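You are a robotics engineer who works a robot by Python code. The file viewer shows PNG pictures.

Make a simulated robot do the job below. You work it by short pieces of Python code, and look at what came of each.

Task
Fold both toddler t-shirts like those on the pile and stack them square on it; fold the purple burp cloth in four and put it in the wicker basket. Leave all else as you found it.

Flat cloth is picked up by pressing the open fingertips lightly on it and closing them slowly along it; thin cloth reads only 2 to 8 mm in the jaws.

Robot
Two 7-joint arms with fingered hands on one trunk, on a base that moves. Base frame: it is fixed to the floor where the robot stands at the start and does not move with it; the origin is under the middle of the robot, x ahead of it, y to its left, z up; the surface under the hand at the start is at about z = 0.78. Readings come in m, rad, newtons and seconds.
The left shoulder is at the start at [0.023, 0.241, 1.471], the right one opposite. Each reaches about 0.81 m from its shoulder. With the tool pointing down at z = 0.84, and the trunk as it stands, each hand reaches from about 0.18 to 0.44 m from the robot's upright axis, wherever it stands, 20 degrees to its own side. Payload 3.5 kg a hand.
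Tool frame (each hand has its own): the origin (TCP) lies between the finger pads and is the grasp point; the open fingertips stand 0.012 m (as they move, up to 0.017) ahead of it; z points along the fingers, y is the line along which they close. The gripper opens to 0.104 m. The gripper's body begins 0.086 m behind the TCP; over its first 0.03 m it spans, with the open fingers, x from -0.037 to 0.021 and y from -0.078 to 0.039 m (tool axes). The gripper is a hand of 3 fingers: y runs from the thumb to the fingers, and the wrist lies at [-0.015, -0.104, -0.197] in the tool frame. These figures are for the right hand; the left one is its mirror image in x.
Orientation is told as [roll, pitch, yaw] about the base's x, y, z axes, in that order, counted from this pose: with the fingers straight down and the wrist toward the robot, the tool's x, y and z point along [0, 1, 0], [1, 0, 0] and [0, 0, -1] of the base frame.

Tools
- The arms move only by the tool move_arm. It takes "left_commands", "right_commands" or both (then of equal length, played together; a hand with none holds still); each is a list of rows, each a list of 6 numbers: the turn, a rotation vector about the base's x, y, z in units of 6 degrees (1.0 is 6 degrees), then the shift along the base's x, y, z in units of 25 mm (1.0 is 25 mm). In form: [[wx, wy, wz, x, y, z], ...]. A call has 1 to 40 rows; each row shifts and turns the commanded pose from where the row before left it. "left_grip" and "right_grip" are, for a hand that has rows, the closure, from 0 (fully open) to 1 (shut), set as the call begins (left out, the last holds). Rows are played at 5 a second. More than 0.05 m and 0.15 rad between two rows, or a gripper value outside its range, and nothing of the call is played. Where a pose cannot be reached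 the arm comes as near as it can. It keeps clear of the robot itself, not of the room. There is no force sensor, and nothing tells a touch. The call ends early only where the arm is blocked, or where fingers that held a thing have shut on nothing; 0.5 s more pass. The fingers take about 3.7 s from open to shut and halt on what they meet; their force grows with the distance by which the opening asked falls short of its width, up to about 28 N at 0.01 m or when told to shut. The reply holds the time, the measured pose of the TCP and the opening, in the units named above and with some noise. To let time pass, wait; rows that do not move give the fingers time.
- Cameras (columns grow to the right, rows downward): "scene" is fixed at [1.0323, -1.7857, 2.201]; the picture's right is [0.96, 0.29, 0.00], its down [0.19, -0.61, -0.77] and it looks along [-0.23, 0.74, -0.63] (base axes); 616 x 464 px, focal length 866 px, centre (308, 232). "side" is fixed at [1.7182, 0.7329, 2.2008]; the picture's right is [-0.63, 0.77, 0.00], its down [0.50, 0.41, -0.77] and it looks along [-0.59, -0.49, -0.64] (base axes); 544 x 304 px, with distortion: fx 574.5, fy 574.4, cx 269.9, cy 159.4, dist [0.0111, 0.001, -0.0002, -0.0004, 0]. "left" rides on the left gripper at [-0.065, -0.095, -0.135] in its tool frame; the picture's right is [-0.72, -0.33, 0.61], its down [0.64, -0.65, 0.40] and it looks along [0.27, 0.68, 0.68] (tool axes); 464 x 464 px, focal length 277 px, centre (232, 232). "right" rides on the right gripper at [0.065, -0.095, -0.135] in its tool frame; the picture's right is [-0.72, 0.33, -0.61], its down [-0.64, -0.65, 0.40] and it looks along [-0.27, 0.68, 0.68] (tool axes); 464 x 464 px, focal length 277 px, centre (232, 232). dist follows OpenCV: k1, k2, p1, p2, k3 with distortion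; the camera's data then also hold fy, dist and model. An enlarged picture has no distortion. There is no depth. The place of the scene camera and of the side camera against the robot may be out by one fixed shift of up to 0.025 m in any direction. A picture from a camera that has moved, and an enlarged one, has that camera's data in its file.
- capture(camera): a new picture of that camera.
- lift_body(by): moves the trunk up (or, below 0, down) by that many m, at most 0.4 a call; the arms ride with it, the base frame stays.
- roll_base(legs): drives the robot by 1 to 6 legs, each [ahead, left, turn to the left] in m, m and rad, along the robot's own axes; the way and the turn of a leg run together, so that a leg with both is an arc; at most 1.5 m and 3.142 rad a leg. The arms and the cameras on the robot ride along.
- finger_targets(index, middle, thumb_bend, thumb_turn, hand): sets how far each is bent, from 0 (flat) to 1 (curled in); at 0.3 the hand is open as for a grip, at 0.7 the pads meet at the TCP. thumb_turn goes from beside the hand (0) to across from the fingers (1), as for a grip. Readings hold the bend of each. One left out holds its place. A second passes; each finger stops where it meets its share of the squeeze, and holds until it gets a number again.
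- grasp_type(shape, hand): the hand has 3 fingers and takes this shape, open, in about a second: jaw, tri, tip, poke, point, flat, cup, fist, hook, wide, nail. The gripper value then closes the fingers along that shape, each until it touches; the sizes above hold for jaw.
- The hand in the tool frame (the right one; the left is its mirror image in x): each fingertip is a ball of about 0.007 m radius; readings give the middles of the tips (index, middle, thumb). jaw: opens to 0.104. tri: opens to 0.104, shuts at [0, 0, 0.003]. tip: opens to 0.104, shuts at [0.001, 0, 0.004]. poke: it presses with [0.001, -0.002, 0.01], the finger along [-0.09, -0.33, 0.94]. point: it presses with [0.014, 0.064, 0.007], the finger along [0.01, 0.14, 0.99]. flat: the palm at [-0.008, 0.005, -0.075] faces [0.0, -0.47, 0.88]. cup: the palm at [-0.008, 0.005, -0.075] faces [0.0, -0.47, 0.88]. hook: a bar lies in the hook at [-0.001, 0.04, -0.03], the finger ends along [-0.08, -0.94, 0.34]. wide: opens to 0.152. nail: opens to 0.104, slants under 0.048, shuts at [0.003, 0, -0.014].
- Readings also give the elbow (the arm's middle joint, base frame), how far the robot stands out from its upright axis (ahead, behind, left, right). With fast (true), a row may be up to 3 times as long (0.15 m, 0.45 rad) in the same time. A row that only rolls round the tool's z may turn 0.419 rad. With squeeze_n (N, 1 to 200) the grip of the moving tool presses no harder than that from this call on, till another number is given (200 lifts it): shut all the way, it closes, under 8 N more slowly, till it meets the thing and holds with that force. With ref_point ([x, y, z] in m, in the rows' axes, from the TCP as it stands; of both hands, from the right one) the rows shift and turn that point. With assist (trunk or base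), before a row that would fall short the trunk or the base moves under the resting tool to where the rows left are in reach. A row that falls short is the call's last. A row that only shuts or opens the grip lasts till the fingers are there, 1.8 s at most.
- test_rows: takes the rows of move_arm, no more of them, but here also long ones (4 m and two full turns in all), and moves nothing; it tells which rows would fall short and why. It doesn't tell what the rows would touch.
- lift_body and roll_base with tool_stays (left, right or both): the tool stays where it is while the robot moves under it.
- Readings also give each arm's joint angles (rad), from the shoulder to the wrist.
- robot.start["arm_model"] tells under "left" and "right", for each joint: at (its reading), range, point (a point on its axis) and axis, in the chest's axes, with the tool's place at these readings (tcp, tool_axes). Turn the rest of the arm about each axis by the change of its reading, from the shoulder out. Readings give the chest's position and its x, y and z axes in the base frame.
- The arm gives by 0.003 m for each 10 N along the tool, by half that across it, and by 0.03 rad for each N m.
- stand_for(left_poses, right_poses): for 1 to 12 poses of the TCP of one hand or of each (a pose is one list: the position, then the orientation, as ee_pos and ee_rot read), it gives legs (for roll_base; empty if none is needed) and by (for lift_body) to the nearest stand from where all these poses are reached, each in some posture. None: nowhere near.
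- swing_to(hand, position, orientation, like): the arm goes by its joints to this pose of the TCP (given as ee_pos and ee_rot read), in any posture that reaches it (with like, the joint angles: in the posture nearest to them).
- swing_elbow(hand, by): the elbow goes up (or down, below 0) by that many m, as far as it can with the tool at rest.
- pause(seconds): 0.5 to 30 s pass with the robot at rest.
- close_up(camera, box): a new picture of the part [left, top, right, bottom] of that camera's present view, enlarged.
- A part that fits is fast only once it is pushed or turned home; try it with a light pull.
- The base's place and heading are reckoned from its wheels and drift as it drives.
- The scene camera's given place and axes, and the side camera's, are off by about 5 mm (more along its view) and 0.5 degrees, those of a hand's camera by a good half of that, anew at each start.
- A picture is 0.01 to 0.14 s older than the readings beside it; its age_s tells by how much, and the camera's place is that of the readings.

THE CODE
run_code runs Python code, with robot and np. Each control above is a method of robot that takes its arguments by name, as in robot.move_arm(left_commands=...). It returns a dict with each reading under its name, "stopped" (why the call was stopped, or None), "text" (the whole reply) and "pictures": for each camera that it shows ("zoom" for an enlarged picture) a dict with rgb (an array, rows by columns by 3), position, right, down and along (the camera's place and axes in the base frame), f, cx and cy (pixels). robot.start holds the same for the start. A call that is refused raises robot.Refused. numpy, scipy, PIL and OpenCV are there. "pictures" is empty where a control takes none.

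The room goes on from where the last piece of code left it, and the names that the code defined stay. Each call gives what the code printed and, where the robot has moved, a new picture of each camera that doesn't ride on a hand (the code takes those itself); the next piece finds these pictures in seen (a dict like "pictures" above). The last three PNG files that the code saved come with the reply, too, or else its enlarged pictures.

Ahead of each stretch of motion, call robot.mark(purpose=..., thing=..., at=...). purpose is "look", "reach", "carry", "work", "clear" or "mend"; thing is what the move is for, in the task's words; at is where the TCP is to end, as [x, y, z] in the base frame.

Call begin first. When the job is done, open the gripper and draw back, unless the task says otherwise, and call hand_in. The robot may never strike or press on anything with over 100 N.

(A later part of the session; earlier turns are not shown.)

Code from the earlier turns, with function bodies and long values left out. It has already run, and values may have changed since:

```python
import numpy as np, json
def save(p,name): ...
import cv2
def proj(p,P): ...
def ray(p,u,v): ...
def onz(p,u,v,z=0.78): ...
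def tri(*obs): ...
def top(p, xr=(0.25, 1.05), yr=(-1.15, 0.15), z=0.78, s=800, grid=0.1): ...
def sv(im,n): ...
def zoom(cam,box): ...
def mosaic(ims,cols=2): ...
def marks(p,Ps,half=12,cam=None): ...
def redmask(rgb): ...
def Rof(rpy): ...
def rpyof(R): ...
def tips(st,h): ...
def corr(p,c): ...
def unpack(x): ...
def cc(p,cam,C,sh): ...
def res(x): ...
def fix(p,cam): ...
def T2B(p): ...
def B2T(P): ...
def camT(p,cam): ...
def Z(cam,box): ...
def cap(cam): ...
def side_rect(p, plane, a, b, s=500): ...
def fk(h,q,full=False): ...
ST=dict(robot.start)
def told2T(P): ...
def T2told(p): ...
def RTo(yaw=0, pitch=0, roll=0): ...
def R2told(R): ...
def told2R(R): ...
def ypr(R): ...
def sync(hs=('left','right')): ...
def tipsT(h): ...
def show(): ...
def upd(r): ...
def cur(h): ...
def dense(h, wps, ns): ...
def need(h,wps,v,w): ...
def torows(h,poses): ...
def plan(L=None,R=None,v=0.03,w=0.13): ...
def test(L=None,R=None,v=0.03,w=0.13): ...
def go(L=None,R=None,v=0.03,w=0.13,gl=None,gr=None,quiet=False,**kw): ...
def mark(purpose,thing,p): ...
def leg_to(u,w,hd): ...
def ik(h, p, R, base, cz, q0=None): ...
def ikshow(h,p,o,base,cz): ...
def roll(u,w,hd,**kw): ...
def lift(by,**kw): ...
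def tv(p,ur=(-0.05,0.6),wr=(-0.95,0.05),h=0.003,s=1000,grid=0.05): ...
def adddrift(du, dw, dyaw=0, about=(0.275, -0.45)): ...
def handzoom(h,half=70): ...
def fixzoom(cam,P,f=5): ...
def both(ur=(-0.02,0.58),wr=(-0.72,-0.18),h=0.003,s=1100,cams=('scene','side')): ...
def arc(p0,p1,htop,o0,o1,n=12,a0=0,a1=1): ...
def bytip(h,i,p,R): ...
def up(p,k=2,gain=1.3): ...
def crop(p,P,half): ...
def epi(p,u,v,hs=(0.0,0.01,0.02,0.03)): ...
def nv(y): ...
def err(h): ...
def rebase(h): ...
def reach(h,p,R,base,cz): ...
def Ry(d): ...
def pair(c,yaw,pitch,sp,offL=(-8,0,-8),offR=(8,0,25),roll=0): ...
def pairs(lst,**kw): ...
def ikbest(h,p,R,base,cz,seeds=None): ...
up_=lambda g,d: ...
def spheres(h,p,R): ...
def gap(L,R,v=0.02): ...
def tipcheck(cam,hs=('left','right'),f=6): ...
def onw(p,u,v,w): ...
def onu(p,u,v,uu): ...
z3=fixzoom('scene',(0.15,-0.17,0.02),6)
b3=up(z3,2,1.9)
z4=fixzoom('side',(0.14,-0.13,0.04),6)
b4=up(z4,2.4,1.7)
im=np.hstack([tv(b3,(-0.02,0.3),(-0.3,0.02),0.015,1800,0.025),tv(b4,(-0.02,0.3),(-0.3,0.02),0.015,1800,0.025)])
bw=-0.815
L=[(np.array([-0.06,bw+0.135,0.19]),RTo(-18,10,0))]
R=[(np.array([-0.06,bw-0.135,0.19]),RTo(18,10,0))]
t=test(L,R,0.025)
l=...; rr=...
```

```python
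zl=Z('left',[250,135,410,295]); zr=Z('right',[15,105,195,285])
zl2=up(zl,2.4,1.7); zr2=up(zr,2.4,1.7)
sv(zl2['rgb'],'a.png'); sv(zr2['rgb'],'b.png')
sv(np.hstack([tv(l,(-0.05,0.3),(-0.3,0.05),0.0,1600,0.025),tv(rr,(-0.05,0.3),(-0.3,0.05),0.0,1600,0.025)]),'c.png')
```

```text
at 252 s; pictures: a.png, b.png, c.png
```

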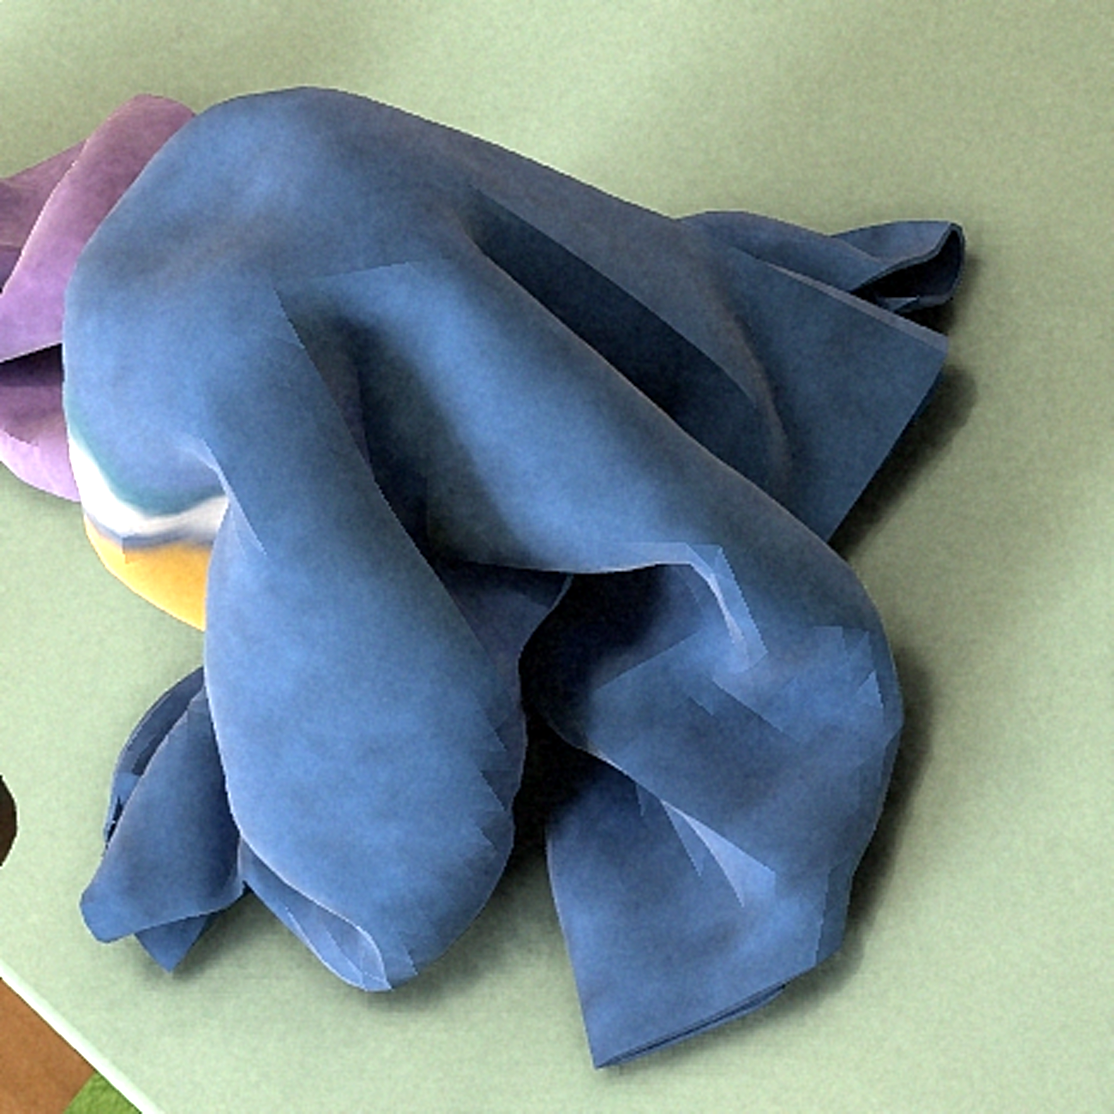

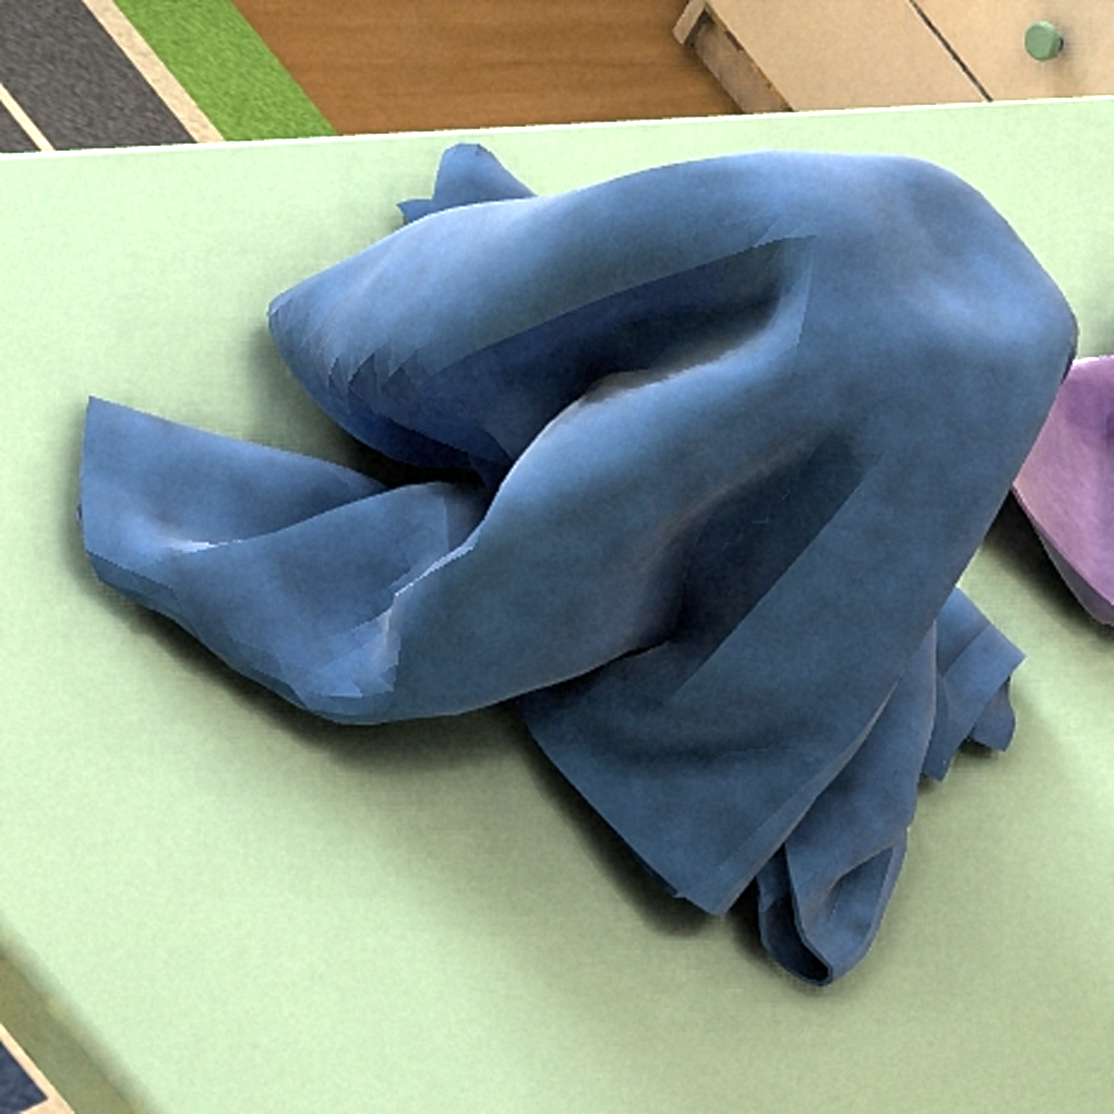

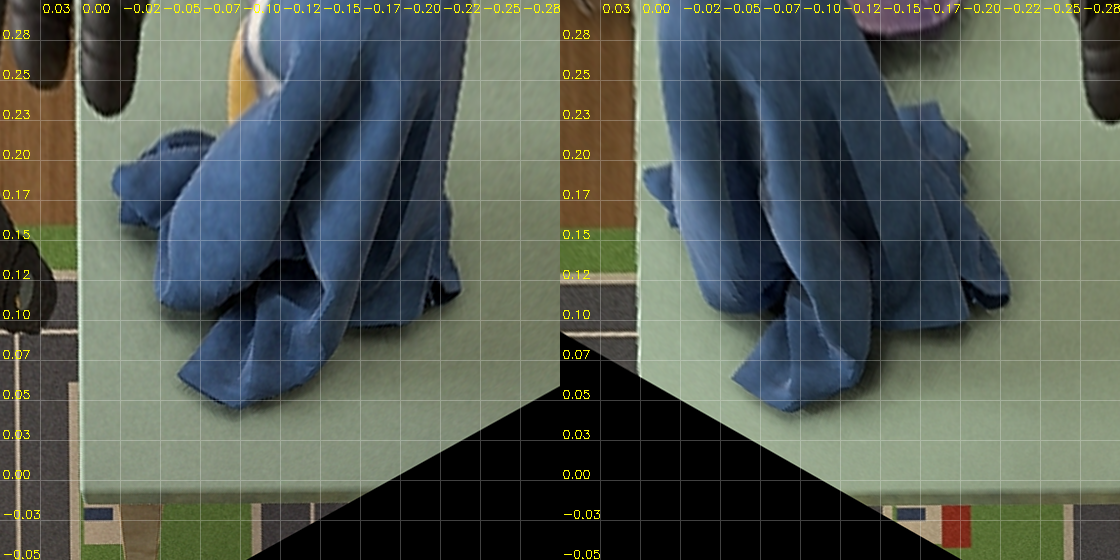

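```python
for n,a,b in [('A',(597,1066),(90,397)),('A hem',(815,965),(88,553)),('B top',(948,340),(722,914)),('cuff',(950,222),(830,983))]:
    X,e=tri((zl2,*a),(zr2,*b)); print(n,X.round(4),np.round(e,4))
print('A side',onz(b4,1054,494,0.004), 'B scene', onz(b3,305,512,0.022), onz(b3,330,560,0.006))
sv(mosaic([tipcheck('scene',('left',)),tipcheck('scene',('right',)),tipcheck('side',('left',)),tipcheck('side',('right',))]),'a.png')
```

```text
A [ 0.061  -0.0603  0.0057] [0.0008 0.0008]
A hem [ 0.0394 -0.0937  0.0089] [0.0009 0.0009]
B top [ 0.0953 -0.2075  0.0098] [0.0002 0.0002]
cuff [ 0.1096 -0.2316  0.0088] [0.0021 0.0021]
A side [ 0.0691741 -0.0593118  0.004    ] B scene [ 0.09882682 -0.21179146  0.022     ] [ 0.10164857 -0.2068797   0.006     ]
at 252 s; pictures: a.png
```

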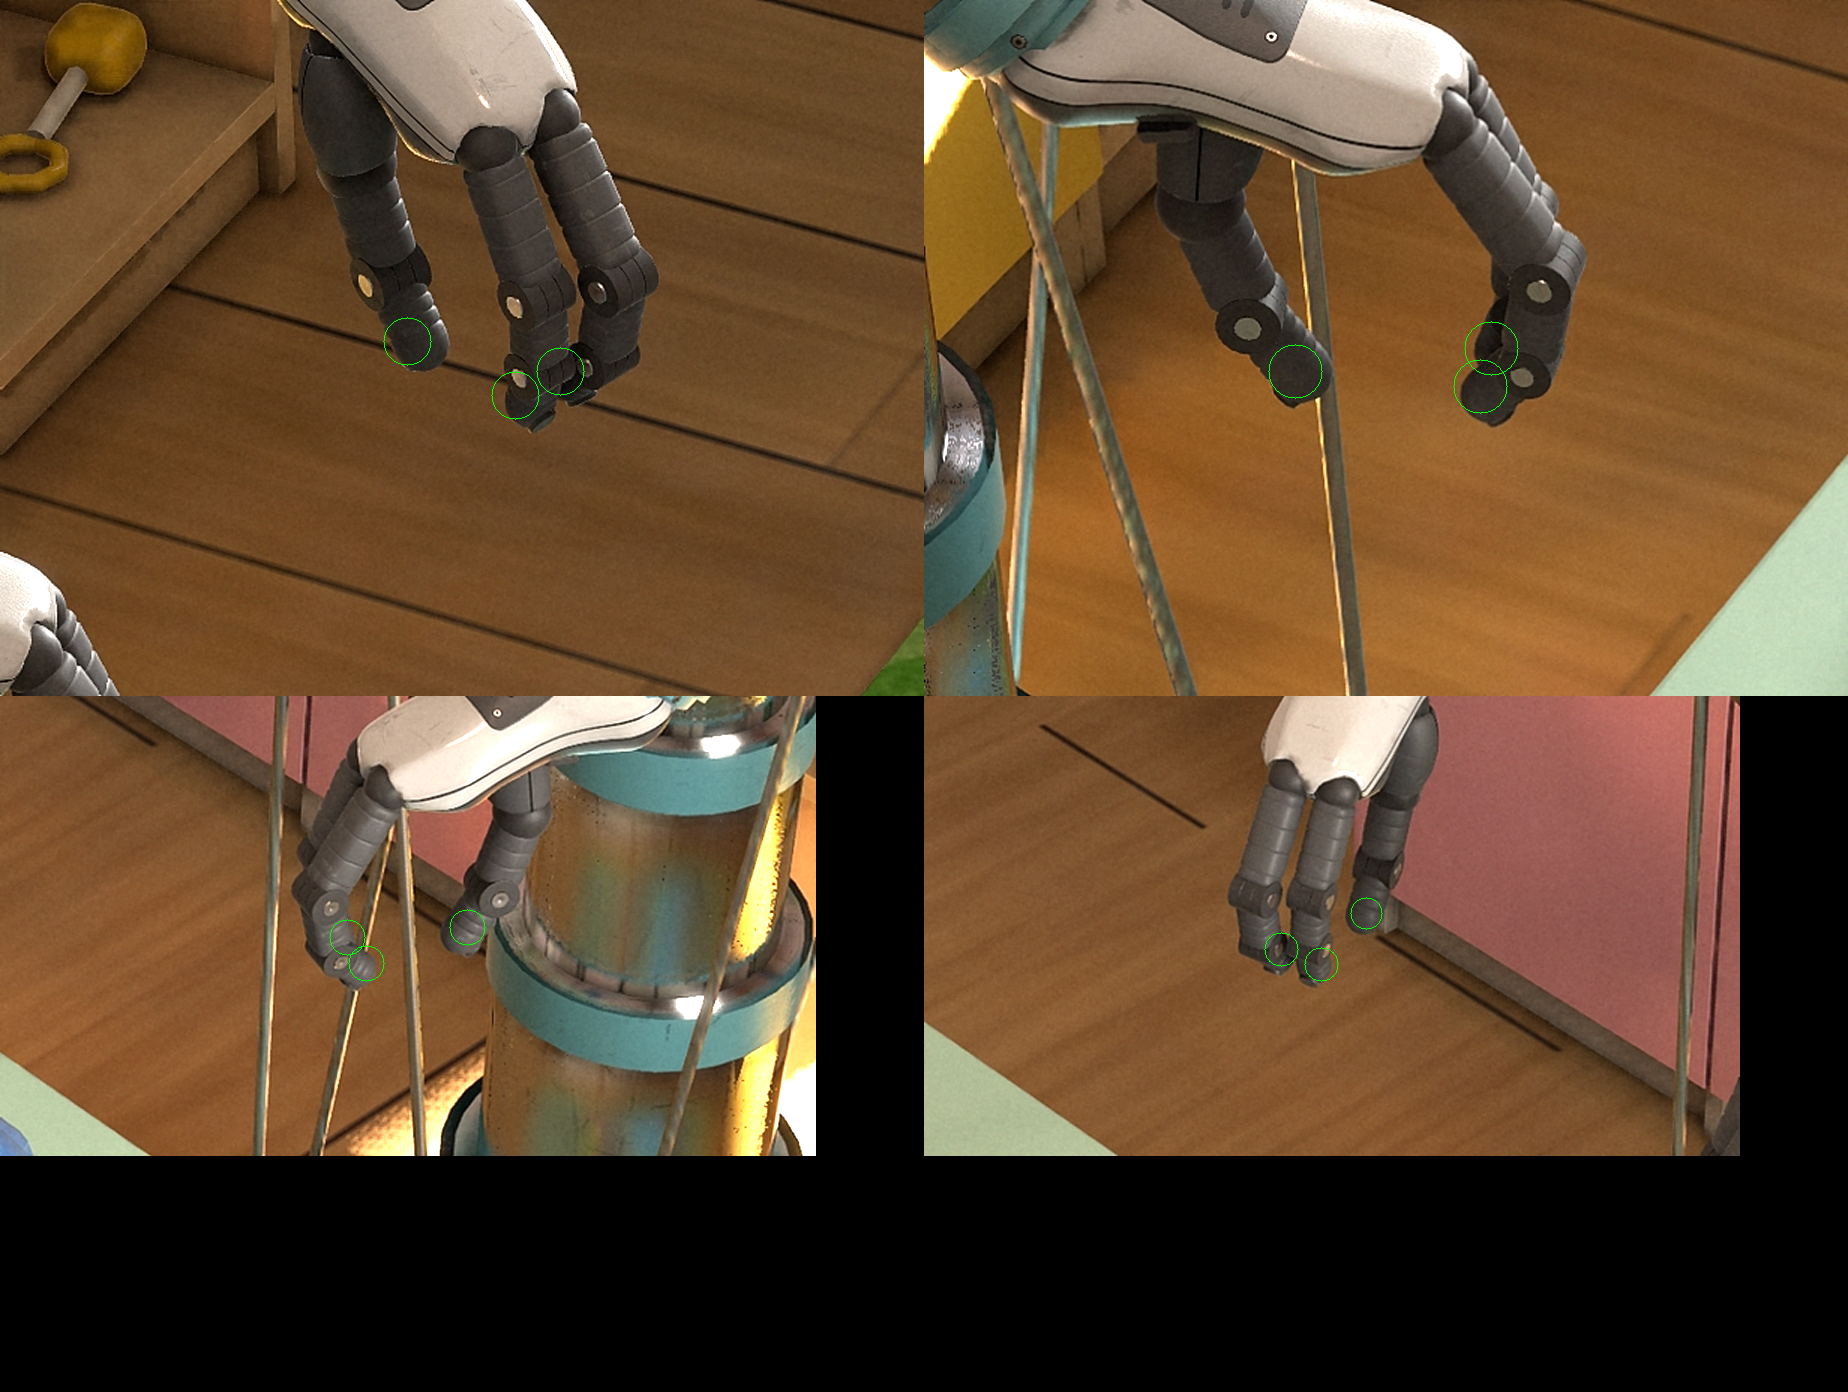

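```python
adddrift(0.006,0.0); sync()
def hz(h,P,half=40,k=1.5,g=1.7):
    p=cap(h); u,v=proj(p,np.array(P,float)); 
    u=min(max(u,half),464-half); v=min(max(v,half),464-half)
    return up(Z(h,[u-half,v-half,u+half,v+half]),k,g)
PBc=(0.12,-0.19,0.015); PAc=(0.08,-0.085,0.01)
bl=hz('left',PBc); br=hz('right',PBc); al=hz('left',PAc); ar=hz('right',PAc)
sv(mosaic([bl,br]),'a.png'); sv(mosaic([al,ar]),'b.png')
```

```text
at 252 s; pictures: a.png, b.png
```

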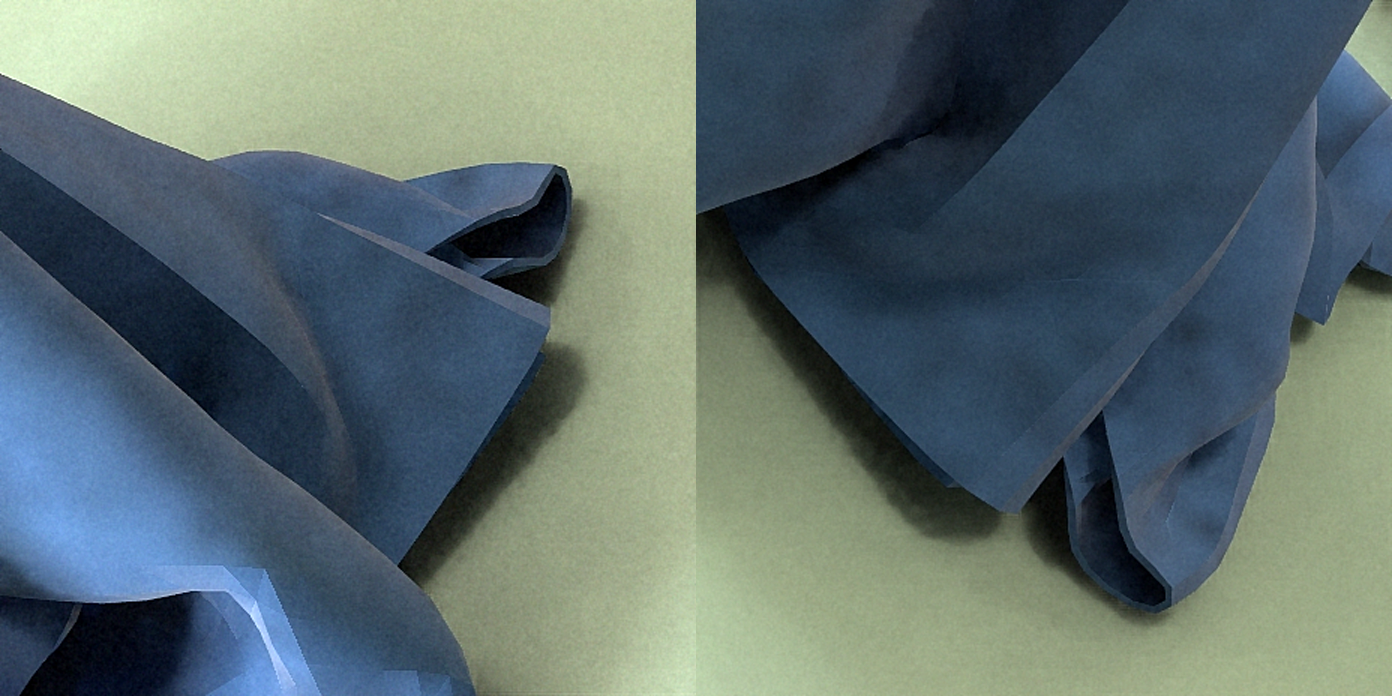

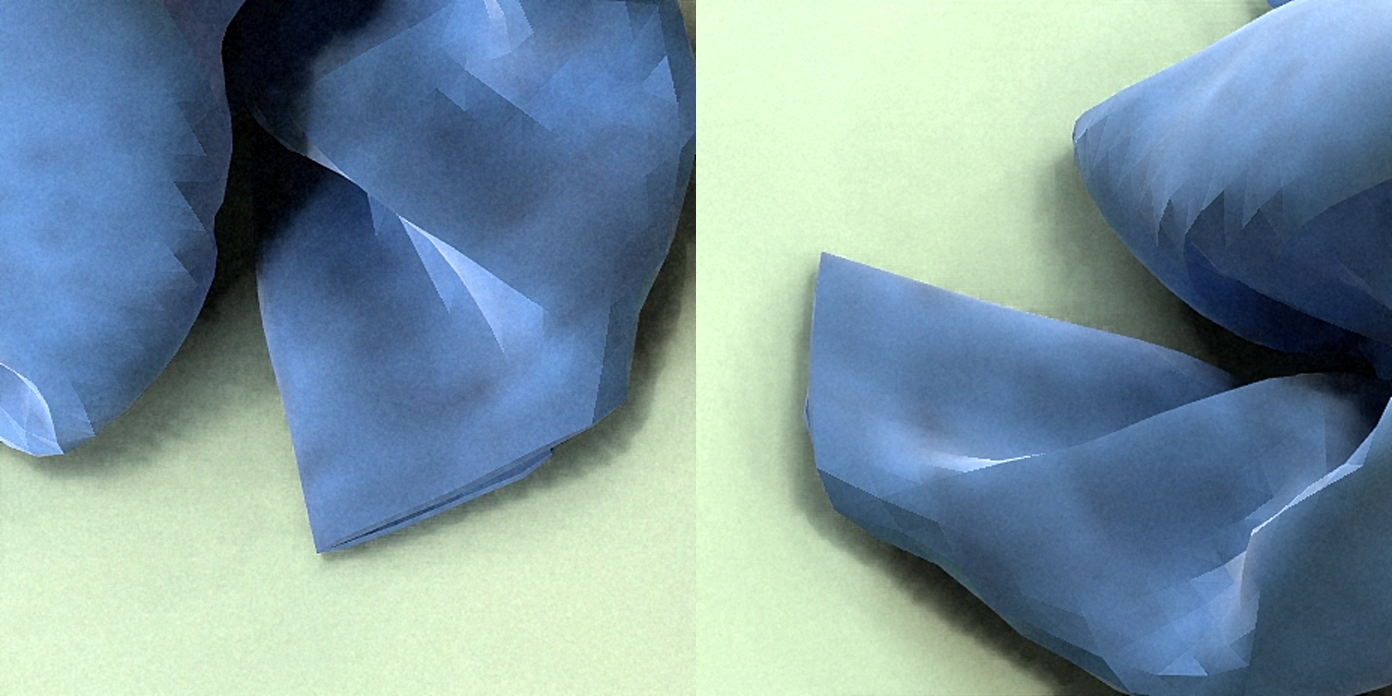

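```python
for n,a,b in [('Btop',(549,310),(321,512)),('B2',(549,330),(307,511)),('Blow',(543,353),(254,487)),('cufftip',(556,166),(473,590))]:
    X,e=tri((bl,*a),(br,*b)); print(n,X.round(4),np.round(e,4))
def curve(p1,pts1,p2,pts2):
    # points on polyline 1 matched to polyline 2
    pts2=np.array(pts2,float); D=np.vstack([np.linspace(pts2[i],pts2[i+1],40) for i in range(len(pts2)-1)])
    out=[]
    for a in pts1:
        res=[tri((p1,*a),(p2,*d)) for d in D]; k=int(np.argmin([r[1][0] for r in res])); out.append(res[k][0]); print(a,res[k][0].round(4),round(res[k][1][0],4),k,len(D))
    return np.array(out)
print('ridge edge'); curve(bl,[(500,285),(430,255),(370,232),(320,212)],br,[(321,512),(410,410),(500,290),(555,200),(620,95)])
print('hem'); curve(bl,[(500,410),(450,490),(402,562)],br,[(307,511),(220,450),(150,375),(50,255),(25,210)])
print('A'); 
for n,a,b in [('A',(317,552),(126,252)),('Ah',(593,425),(122,468)),('Ah2',(627,402),(136,508))]:
    X,e=tri((al,*a),(ar,*b)); print(n,X.round(4),np.round(e,4))
curve(al,[(295,450),(272,340),(257,270)],ar,[(126,252),(300,305),(480,350),(540,380)])
print(epi(b3,305,512),epi(b3,330,560),epi(b3,400,412),epi(b3,480,465))
```

```text
Btop [ 0.1015 -0.2078  0.0097] [0.0001 0.0001]
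B2 [ 0.1016 -0.2062  0.0071] [0.0003 0.0003]
Blow [ 0.0955 -0.1998  0.0109] [0.0009 0.0009]
cufftip [ 0.1138 -0.23    0.0119] [0.0009 0.0009]
ridge edge
(500, 285) [ 0.106  -0.2064  0.016 ] 0.0001 15 160
(430, 255) [ 0.113  -0.2041  0.0241] 0.0 37 160
(370, 232) [ 0.1186 -0.2017  0.0312] 0.0001 55 160
(320, 212) [ 0.1232 -0.1996  0.0374] 0.0001 69 160
hem
(500, 410) [ 0.1071 -0.1967 -0.0031] 0.0 20 160
(450, 490) [ 0.1166 -0.1886 -0.0178] 0.0 33 160
(402, 562) [ 0.1227 -0.1785 -0.0276] 0.0 53 160
A
A [ 0.0674 -0.0598  0.0054] [0.0008 0.0008]
Ah [ 0.045  -0.0934  0.0096] [0.0007 0.0007]
Ah2 [ 0.0441 -0.0985  0.0082] [0.0008 0.0008]
(295, 450) [ 0.0829 -0.0702  0.0027] 0.0001 36 120
(272, 340) [ 0.0959 -0.0818  0.0049] 0.0 68 120
(257, 270) [ 0.1079 -0.0901  0.0022] 0.0 114 120
[[ 0.0871 -0.1899  0.    ]
 [ 0.0924 -0.1998  0.01  ]
 [ 0.0978 -0.2098  0.02  ]
 [ 0.1031 -0.2198  0.03  ]] [[ 0.0985 -0.2009  0.    ]
 [ 0.1038 -0.2108  0.01  ]
 [ 0.109  -0.2207  0.02  ]
 [ 0.1143 -0.2306  0.03  ]] [[ 0.0907 -0.1532  0.    ]
 [ 0.096  -0.1634  0.01  ]
 [ 0.1013 -0.1736  0.02  ]
 [ 0.1067 -0.1839  0.03  ]] [[ 0.1133 -0.1611  0.    ]
 [ 0.1184 -0.1713  0.01  ]
 [ 0.1236 -0.1814  0.02  ]
 [ 0.1288 -0.1916  0.03  ]]
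at 252 s; pictures: none, as the robot has not moved
```

```python
mark('reach','blue toddler t-shirt',(0.068,-0.08,0.013))
RLa=RTo(-45,3,0); RRa=RTo(35,32,0)
pl=bytip('left','thumb',(0.046,-0.060,0.04),RLa); pr=bytip('right','thumb',(0.070,-0.215,0.028),RRa)
print(pl[0],pr[0])
L=[(pl[0]+[-0.02,0.02,0.06],RTo(-38,5,0)),pl]; R=[(pr[0]+[-0.035,-0.025,0.055],RTo(30,26,0)),pr]
t=test(L,R,0.025); print(t['text'][:200], gap(L,R))
def tipsov(p,hs=('left','right'),extra=()):
    im=p['rgb'].copy()
    for P,c in extra:
        u,v=proj(p,np.array(P,float)); cv2.circle(im,(int(u),int(v)),max(2,int(0.007*p['f']/np.linalg.norm(np.array(P)-p['position']))),c,1)
    return im
if 'every row' in t['text']:
    r=go(L,R,v=[0.025,0.018]); 
    al=hz('left',(0.075,-0.08,0.01),75); br=hz('right',(0.105,-0.195,0.015),75)
    sv(mosaic([al,br]),'a.png')
    sv(np.hstack([tv(al,(0.01,0.16),(-0.16,-0.01),0.004,4000,0.01),tv(br,(0.03,0.18),(-0.27,-0.12),0.015,4000,0.01)]),'b.png')
    print(tipsT('left').round(4),tipsT('right').round(4))
```

```text
[ 0.06389588 -0.07733019  0.04430952] [ 0.08625928 -0.20349305  0.04480969]
TEST 8 every row is in reach
left fingertips at the last pose, as now bent (base frame): [[0.464, -0.17, 0.82], [0.478, -0.161, 0.82], [0.438, -0.126, 0.819]]
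right fingertips at the last pose, as now bent (base frame): [[0.477, -0.259, 0.833], [0.485, -0.274, 0.834], [0.44, -0.284, 0.807]]
min gap 0.048 at row 10 of 11 [6, 6]
every row is in reach
left fingertips at the last pose, as now bent (base frame): [[0.464, -0.17, 0.82], [0.478, -0.161, 0.82], [0.438, -0.126, 0.819]]
right fingertips at the last pose, as now bent ( 0.04807296335000018
NOTE ["left joints allow a turn about the tool's z of: [1.92, -1.222]", "right joints allow a turn about the tool's z of: [0.873, -4.887]"]
t 254.4 stopped None base [-0.333 -0.147] 0.4 chest z 1.3594
  left [ 0.0642 -0.0768  0.0437] [-45.1   2.9   0.1] err mm [ 0.3  0.6 -0.6] w 0.036 tips h [41.2 41.2 39.4] bend [0.56, 0.56, 0.56, 1.0] q [ 0.43  0.49 -1.11  1.53  0.45 -0.63  0.21]
  right [ 0.0857 -0.2037  0.0445] [35.  31.9  0. ] err mm [-0.6 -0.2 -0.3] w 0.0363 tips h [53.5 55.8 27.7] bend [0.56, 0.56, 0.56, 1.0] q [ 0.    0.26 -0.6   1.37 -1.33  0.06  1.52]
[[ 0.0777 -0.0986  0.0412]
 [ 0.0901 -0.0877  0.0412]
 [ 0.0463 -0.0594  0.0394]] [[ 0.1009 -0.185   0.0535]
 [ 0.1117 -0.1995  0.0558]
 [ 0.0694 -0.2152  0.0277]]
at 254 s; pictures: scene, side, a.png, b.png
```

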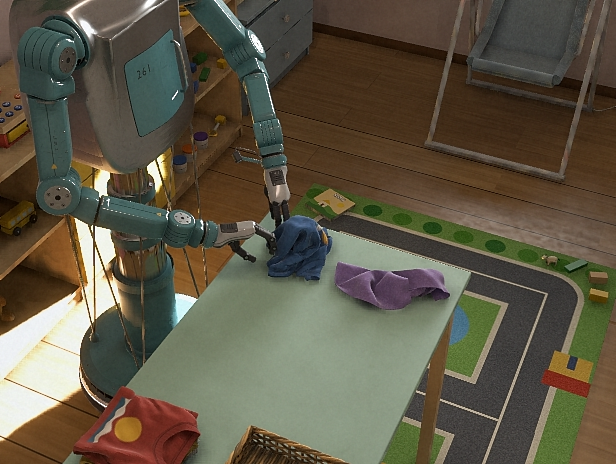

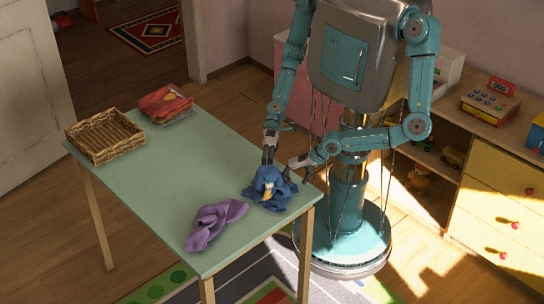

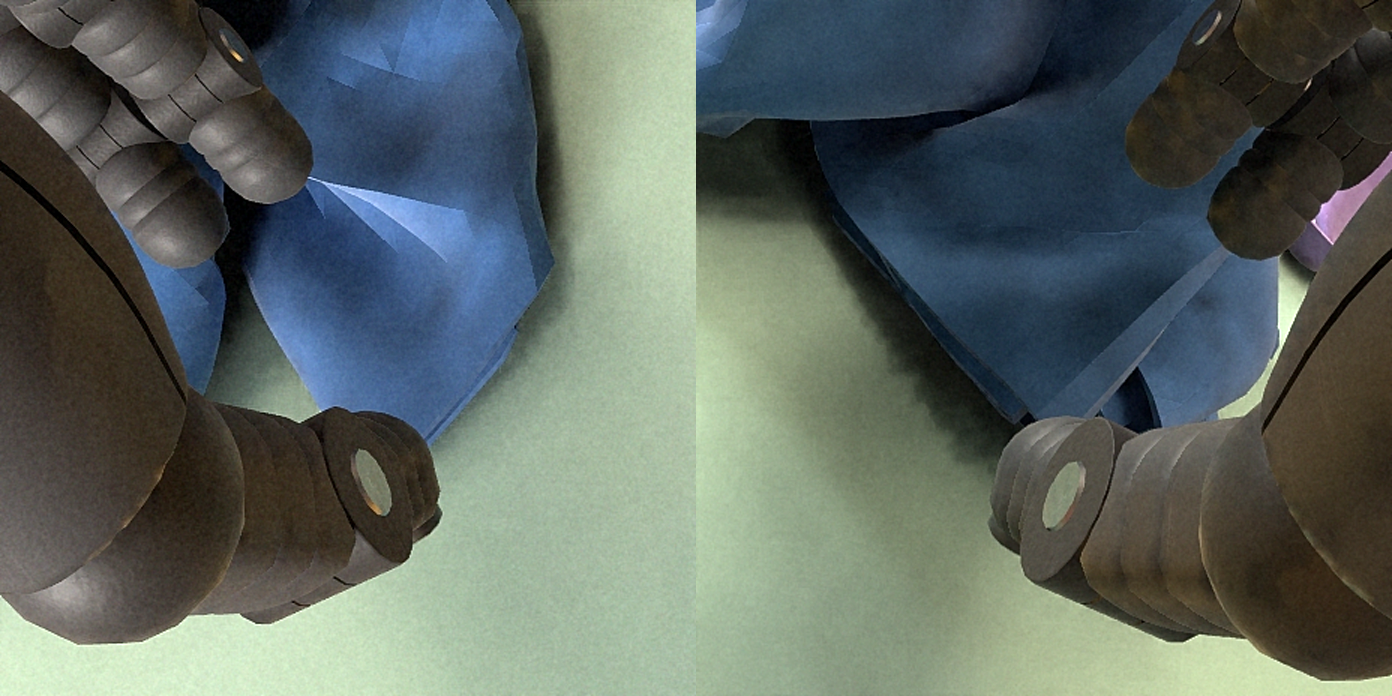

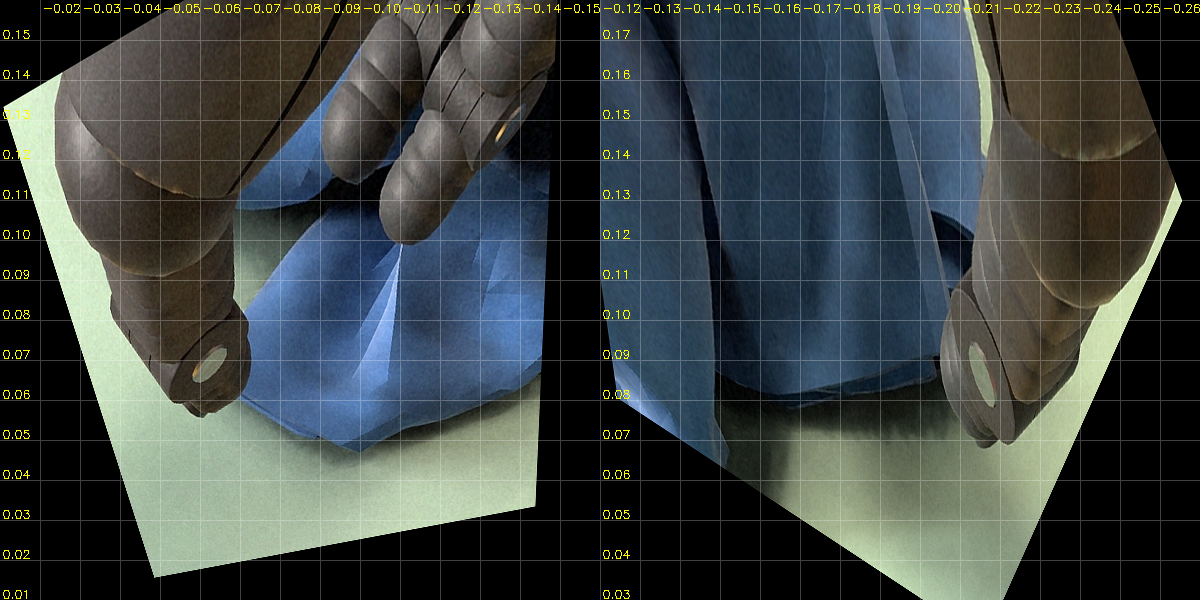

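```python
print(tri((br,314,420),(zr2,680,897)))
rebase('left'); rebase('right')
pL=np.array([0.0665,-0.0755,0.0125]); pR=bytip('right','thumb',(0.078,-0.206,0.0080),RRa)[0]
print(pR)
r=go([(pL+[0,0,0.008],RLa),(pL,RLa)],[(pR+[-0.002,-0.001,0.005],RRa),(pR,RRa)],v=[0.012,0.004],gl=0.70,gr=0.65)
print(tipsT('left').round(4),tipsT('right').round(4))
al=hz('left',(0.075,-0.08,0.01),75); br=hz('right',(0.105,-0.195,0.015),75)
sv(mosaic([al,br]),'a.png')
```

```text
(array([ 0.08658431, -0.20212161,  0.01449095]), [np.float64(0.001011648023627765), np.float64(0.0010116480236278104)])
[ 0.09425928 -0.19449305  0.02480969]
NOTE ["left joints allow a turn about the tool's z of: [0.349, -1.047]", "right joints allow a turn about the tool's z of: [0.175, -4.887]"]
t 255.6 stopped None base [-0.333 -0.147] 0.4 chest z 1.3595
  left [ 0.066  -0.0754  0.0145] [-45.    3.    0.1] err mm [-0.5  0.1  2. ] w 0.0315 tips h [11.9 12.3  9.9] bend [0.59, 0.58, 0.58, 1.0] q [ 0.43  0.45 -1.13  1.4   0.47 -0.53  0.17]
  right [ 0.094  -0.1947  0.0262] [35.  31.9 -0.1] err mm [-0.2 -0.2  1.4] w 0.0365 tips h [35.2 37.5 10.2] bend [0.56, 0.56, 0.56, 1.0] q [-0.01  0.1  -0.41  1.23 -1.3   0.21  1.29]
[[ 0.0773 -0.0956  0.0119]
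 [ 0.0903 -0.0835  0.0123]
 [ 0.0501 -0.0598  0.0099]] [[ 0.1093 -0.1759  0.0352]
 [ 0.12   -0.1905  0.0375]
 [ 0.0779 -0.2054  0.0102]]
at 256 s; pictures: scene, side, a.png
```

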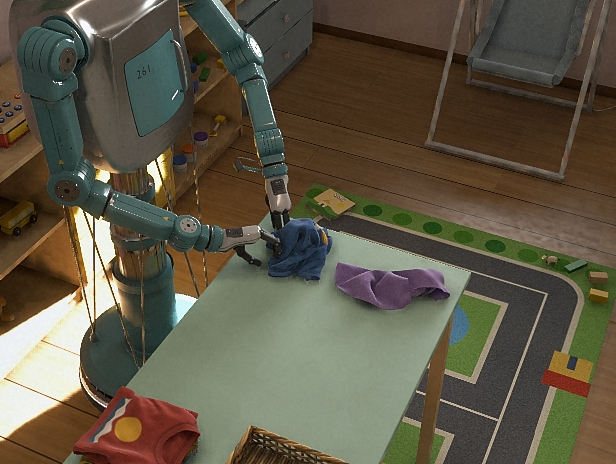

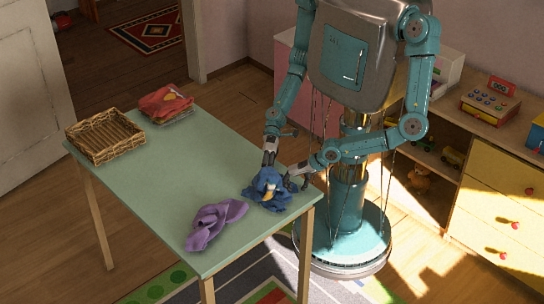

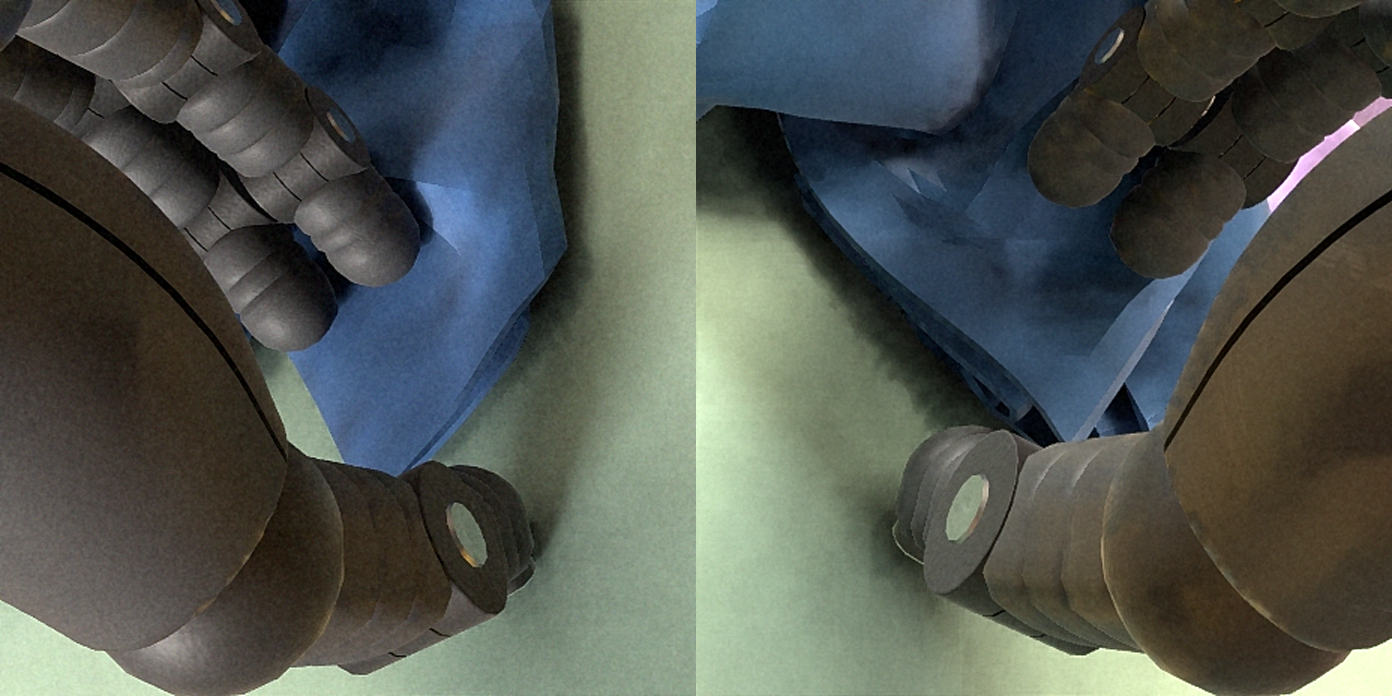

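```python
pL2=pL+0.013*np.array(nv(-45))+[0,0,-0.0003]; pR2=np.array([0.109,-0.1855,0.0158])
print(nv(-45))
L=[(pL+(pL2-pL)*k,RLa) for k in (0.2,0.4,0.6,0.8,1,1,1,1,1)]
R=[(pR+(pR2-pR)*k,RRa) for k in (0.22,0.42,0.6,0.76,0.9,1,1,1,1)]
r=go(L,R,v=0.01,gl=1,gr=1)
al0=hz('left',(0.075,-0.08,0.01),75); br0=hz('right',(0.105,-0.195,0.015),75)
mark('work','blue toddler t-shirt',(0.06,-0.06,0.05))
r=go([(pL2+[-0.005,0.005,0.03],RTo(-42,6,0))],[(pR2+[-0.012,-0.008,0.028],RTo(33,32,0))],v=0.01)
al=hz('left',told2T(ST['left_ee_pos']),85); br=hz('right',told2T(ST['right_ee_pos']),85)
sv(mosaic([al0,br0,al,br]),'a.png')
```

```text
[ 0.70710678 -0.70710678  0.        ]
NOTE ["left joints allow a turn about the tool's z of: [0.175, -1.047]", "right joints allow a turn about the tool's z of: [0.175, -4.887]"]
t 258.0 stopped None base [-0.333 -0.147] 0.4 chest z 1.3593
  left [ 0.0757 -0.0854  0.0138] [-45.1   3.1   0.2] err mm [ 0.  -0.7  1.6] w 0.0 tips h [10.5 10.6 10.1] bend [0.71, 0.72, 0.7, 1.0] q [ 0.46  0.41 -1.14  1.35  0.48 -0.53  0.16]
  right [ 0.1094 -0.1854  0.0179] [35.  32.1 -0.1] err mm [0.4 0.1 2.1] w 0.0 tips h [15.7 15.4 10.9] bend [0.69, 0.7, 0.7, 1.0] q [ 0.04  0.02 -0.33  1.11 -1.26  0.27  1.17]
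NOTE ["left joints allow a turn about the tool's z of: [0.349, -1.047]", "right joints allow a turn about the tool's z of: [0.698, -5.061]"]
t 261.4 stopped None base [-0.333 -0.147] 0.4 chest z 1.3594
  left [ 0.0699 -0.0808  0.0428] [-42.1   6.   -0.1] err mm [-0.8 -1.1  0.6] w 0.0 tips h [39.8 39.4 41. ] bend [0.71, 0.72, 0.7, 1.0] q [ 0.38  0.47 -1.05  1.52  0.37 -0.58  0.25]
  right [ 0.098  -0.1934  0.0439] [33.3 32.  -0.2] err mm [1.  0.1 0.1] w 0.0 tips h [42.8 42.8 36.9] bend [0.69, 0.7, 0.7, 1.0] q [ 0.04  0.23 -0.63  1.33 -1.3   0.01  1.5 ]
at 261 s; pictures: scene, side, a.png
```

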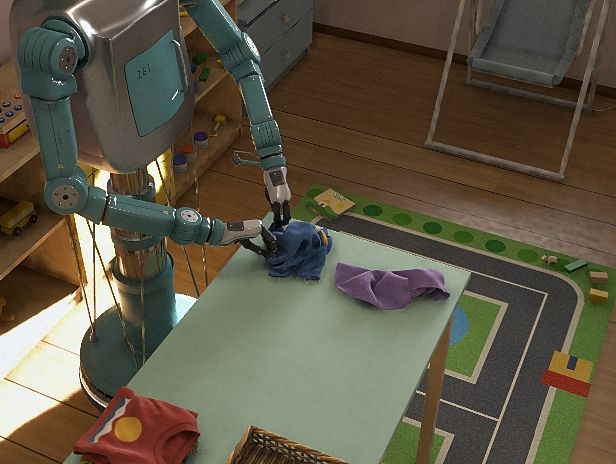

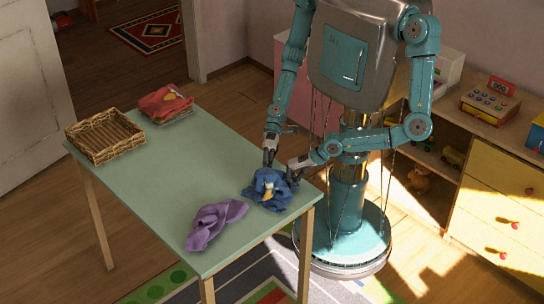

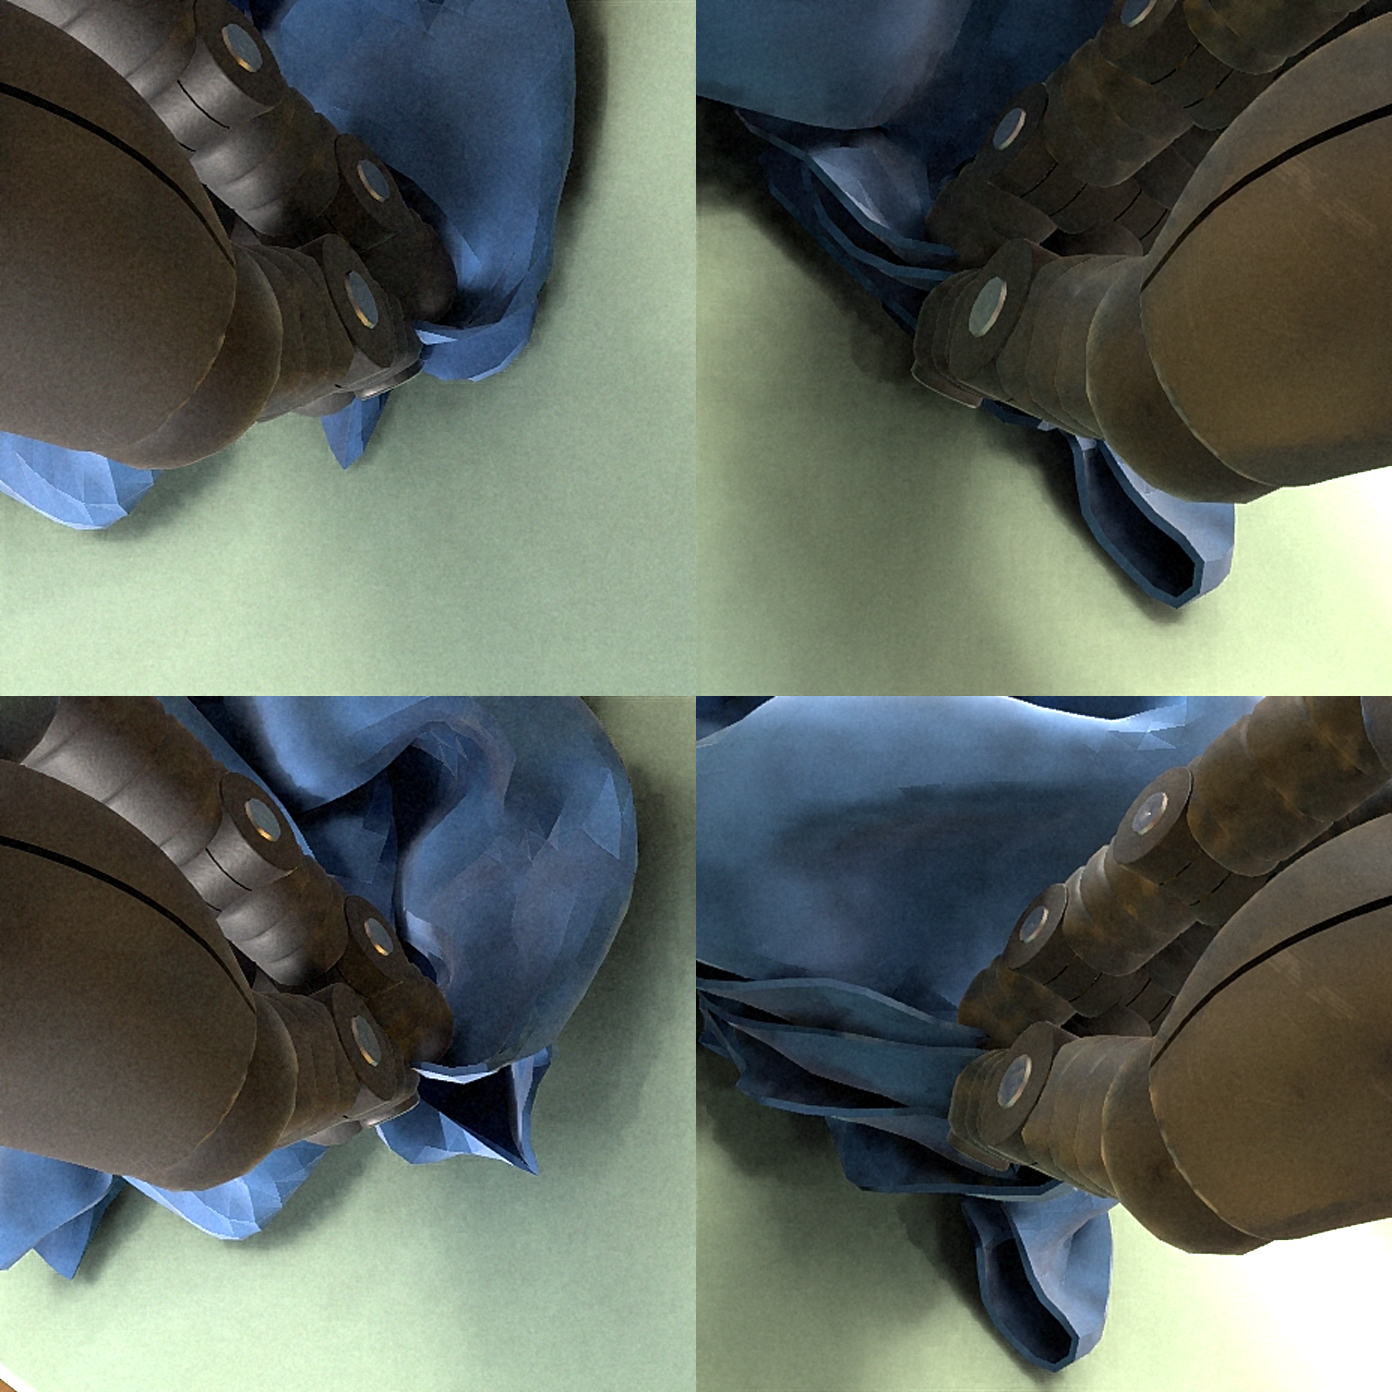

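```python
mark('work','blue toddler t-shirt',(0.14,-0.1,0.43))
L=[(np.array([0.085,-0.075,0.14]),RTo(-34,18,0)),(np.array([0.115,-0.075,0.28]),RTo(-25,35,0)),(np.array([0.15,-0.08,0.43]),RTo(-20,50,0))]
R=[(np.array([0.095,-0.21,0.14]),RTo(30,35,0)),(np.array([0.115,-0.23,0.28]),RTo(25,42,0)),(np.array([0.15,-0.245,0.43]),RTo(20,50,0))]
t=test(L,R,0.025); print(t['text'][:500], gap(L,R))
if 'every row' in t['text']:
    r=go(L,R,v=0.025)
    z1=up(fixzoom('scene',(0.13,-0.16,0.24),1.9),1.5,1.6); z2=up(fixzoom('side',(0.13,-0.16,0.24),1.9),2,1.6)
    sv(z1['rgb'],'a.png'); sv(z2['rgb'],'b.png')
    l=cap('left'); rr=cap('right'); sv(mosaic([up(l,1.5,1.6),up(rr,1.5,1.6)]),'c.png')
```

```text
TEST 17 every row is in reach
left fingertips at the last pose, as now bent (base frame): [[0.538, -0.168, 1.206], [0.546, -0.151, 1.205], [0.541, -0.159, 1.206]]
right fingertips at the last pose, as now bent (base frame): [[0.522, -0.318, 1.21], [0.525, -0.331, 1.21], [0.514, -0.325, 1.201]]
min gap 0.045 at row 0 of 21 [6, 6]
every row is in reach
left fingertips at the last pose, as now bent (base frame): [[0.538, -0.168, 1.206], [0.546, -0.151, 1.205], [0.541, -0.159, 1.206]]
right fingertips at the last pose, as now bent (base frame): [[0.522, -0.318, 1.21], [0.525, -0.331, 1.21], [0.514, -0.325, 1.201]] 0.04544225221479595
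NOTE ["left joints allow a turn about the tool's z of: [5.585, -0.524]", "right joints allow a turn about the tool's z of: [1.745, -1.571]"]
t 265.3 stopped None base [-0.333 -0.147] 0.4 chest z 1.3592
  left [ 0.1505 -0.0807  0.4291] [-19.9  49.8  -0.1] err mm [ 0.5 -0.7 -0.9] w 0.0 tips h [426.5 427.5 429.9] bend [0.71, 0.71, 0.7, 1.0] q [ 0.33  0.35 -0.59  2.33 -0.15 -0.95  0.55]
  right [ 0.1504 -0.2451  0.4299] [20.4 49.9 -0.3] err mm [ 0.4 -0.1 -0.1] w 0.0 tips h [430.8 430.9 422. ] bend [0.69, 0.7, 0.7, 1.0] q [ 0.63  0.78 -0.92  2.38 -0.26 -0.99  1.11]
at 268 s; pictures: scene, side, a.png, b.png, c.png
```

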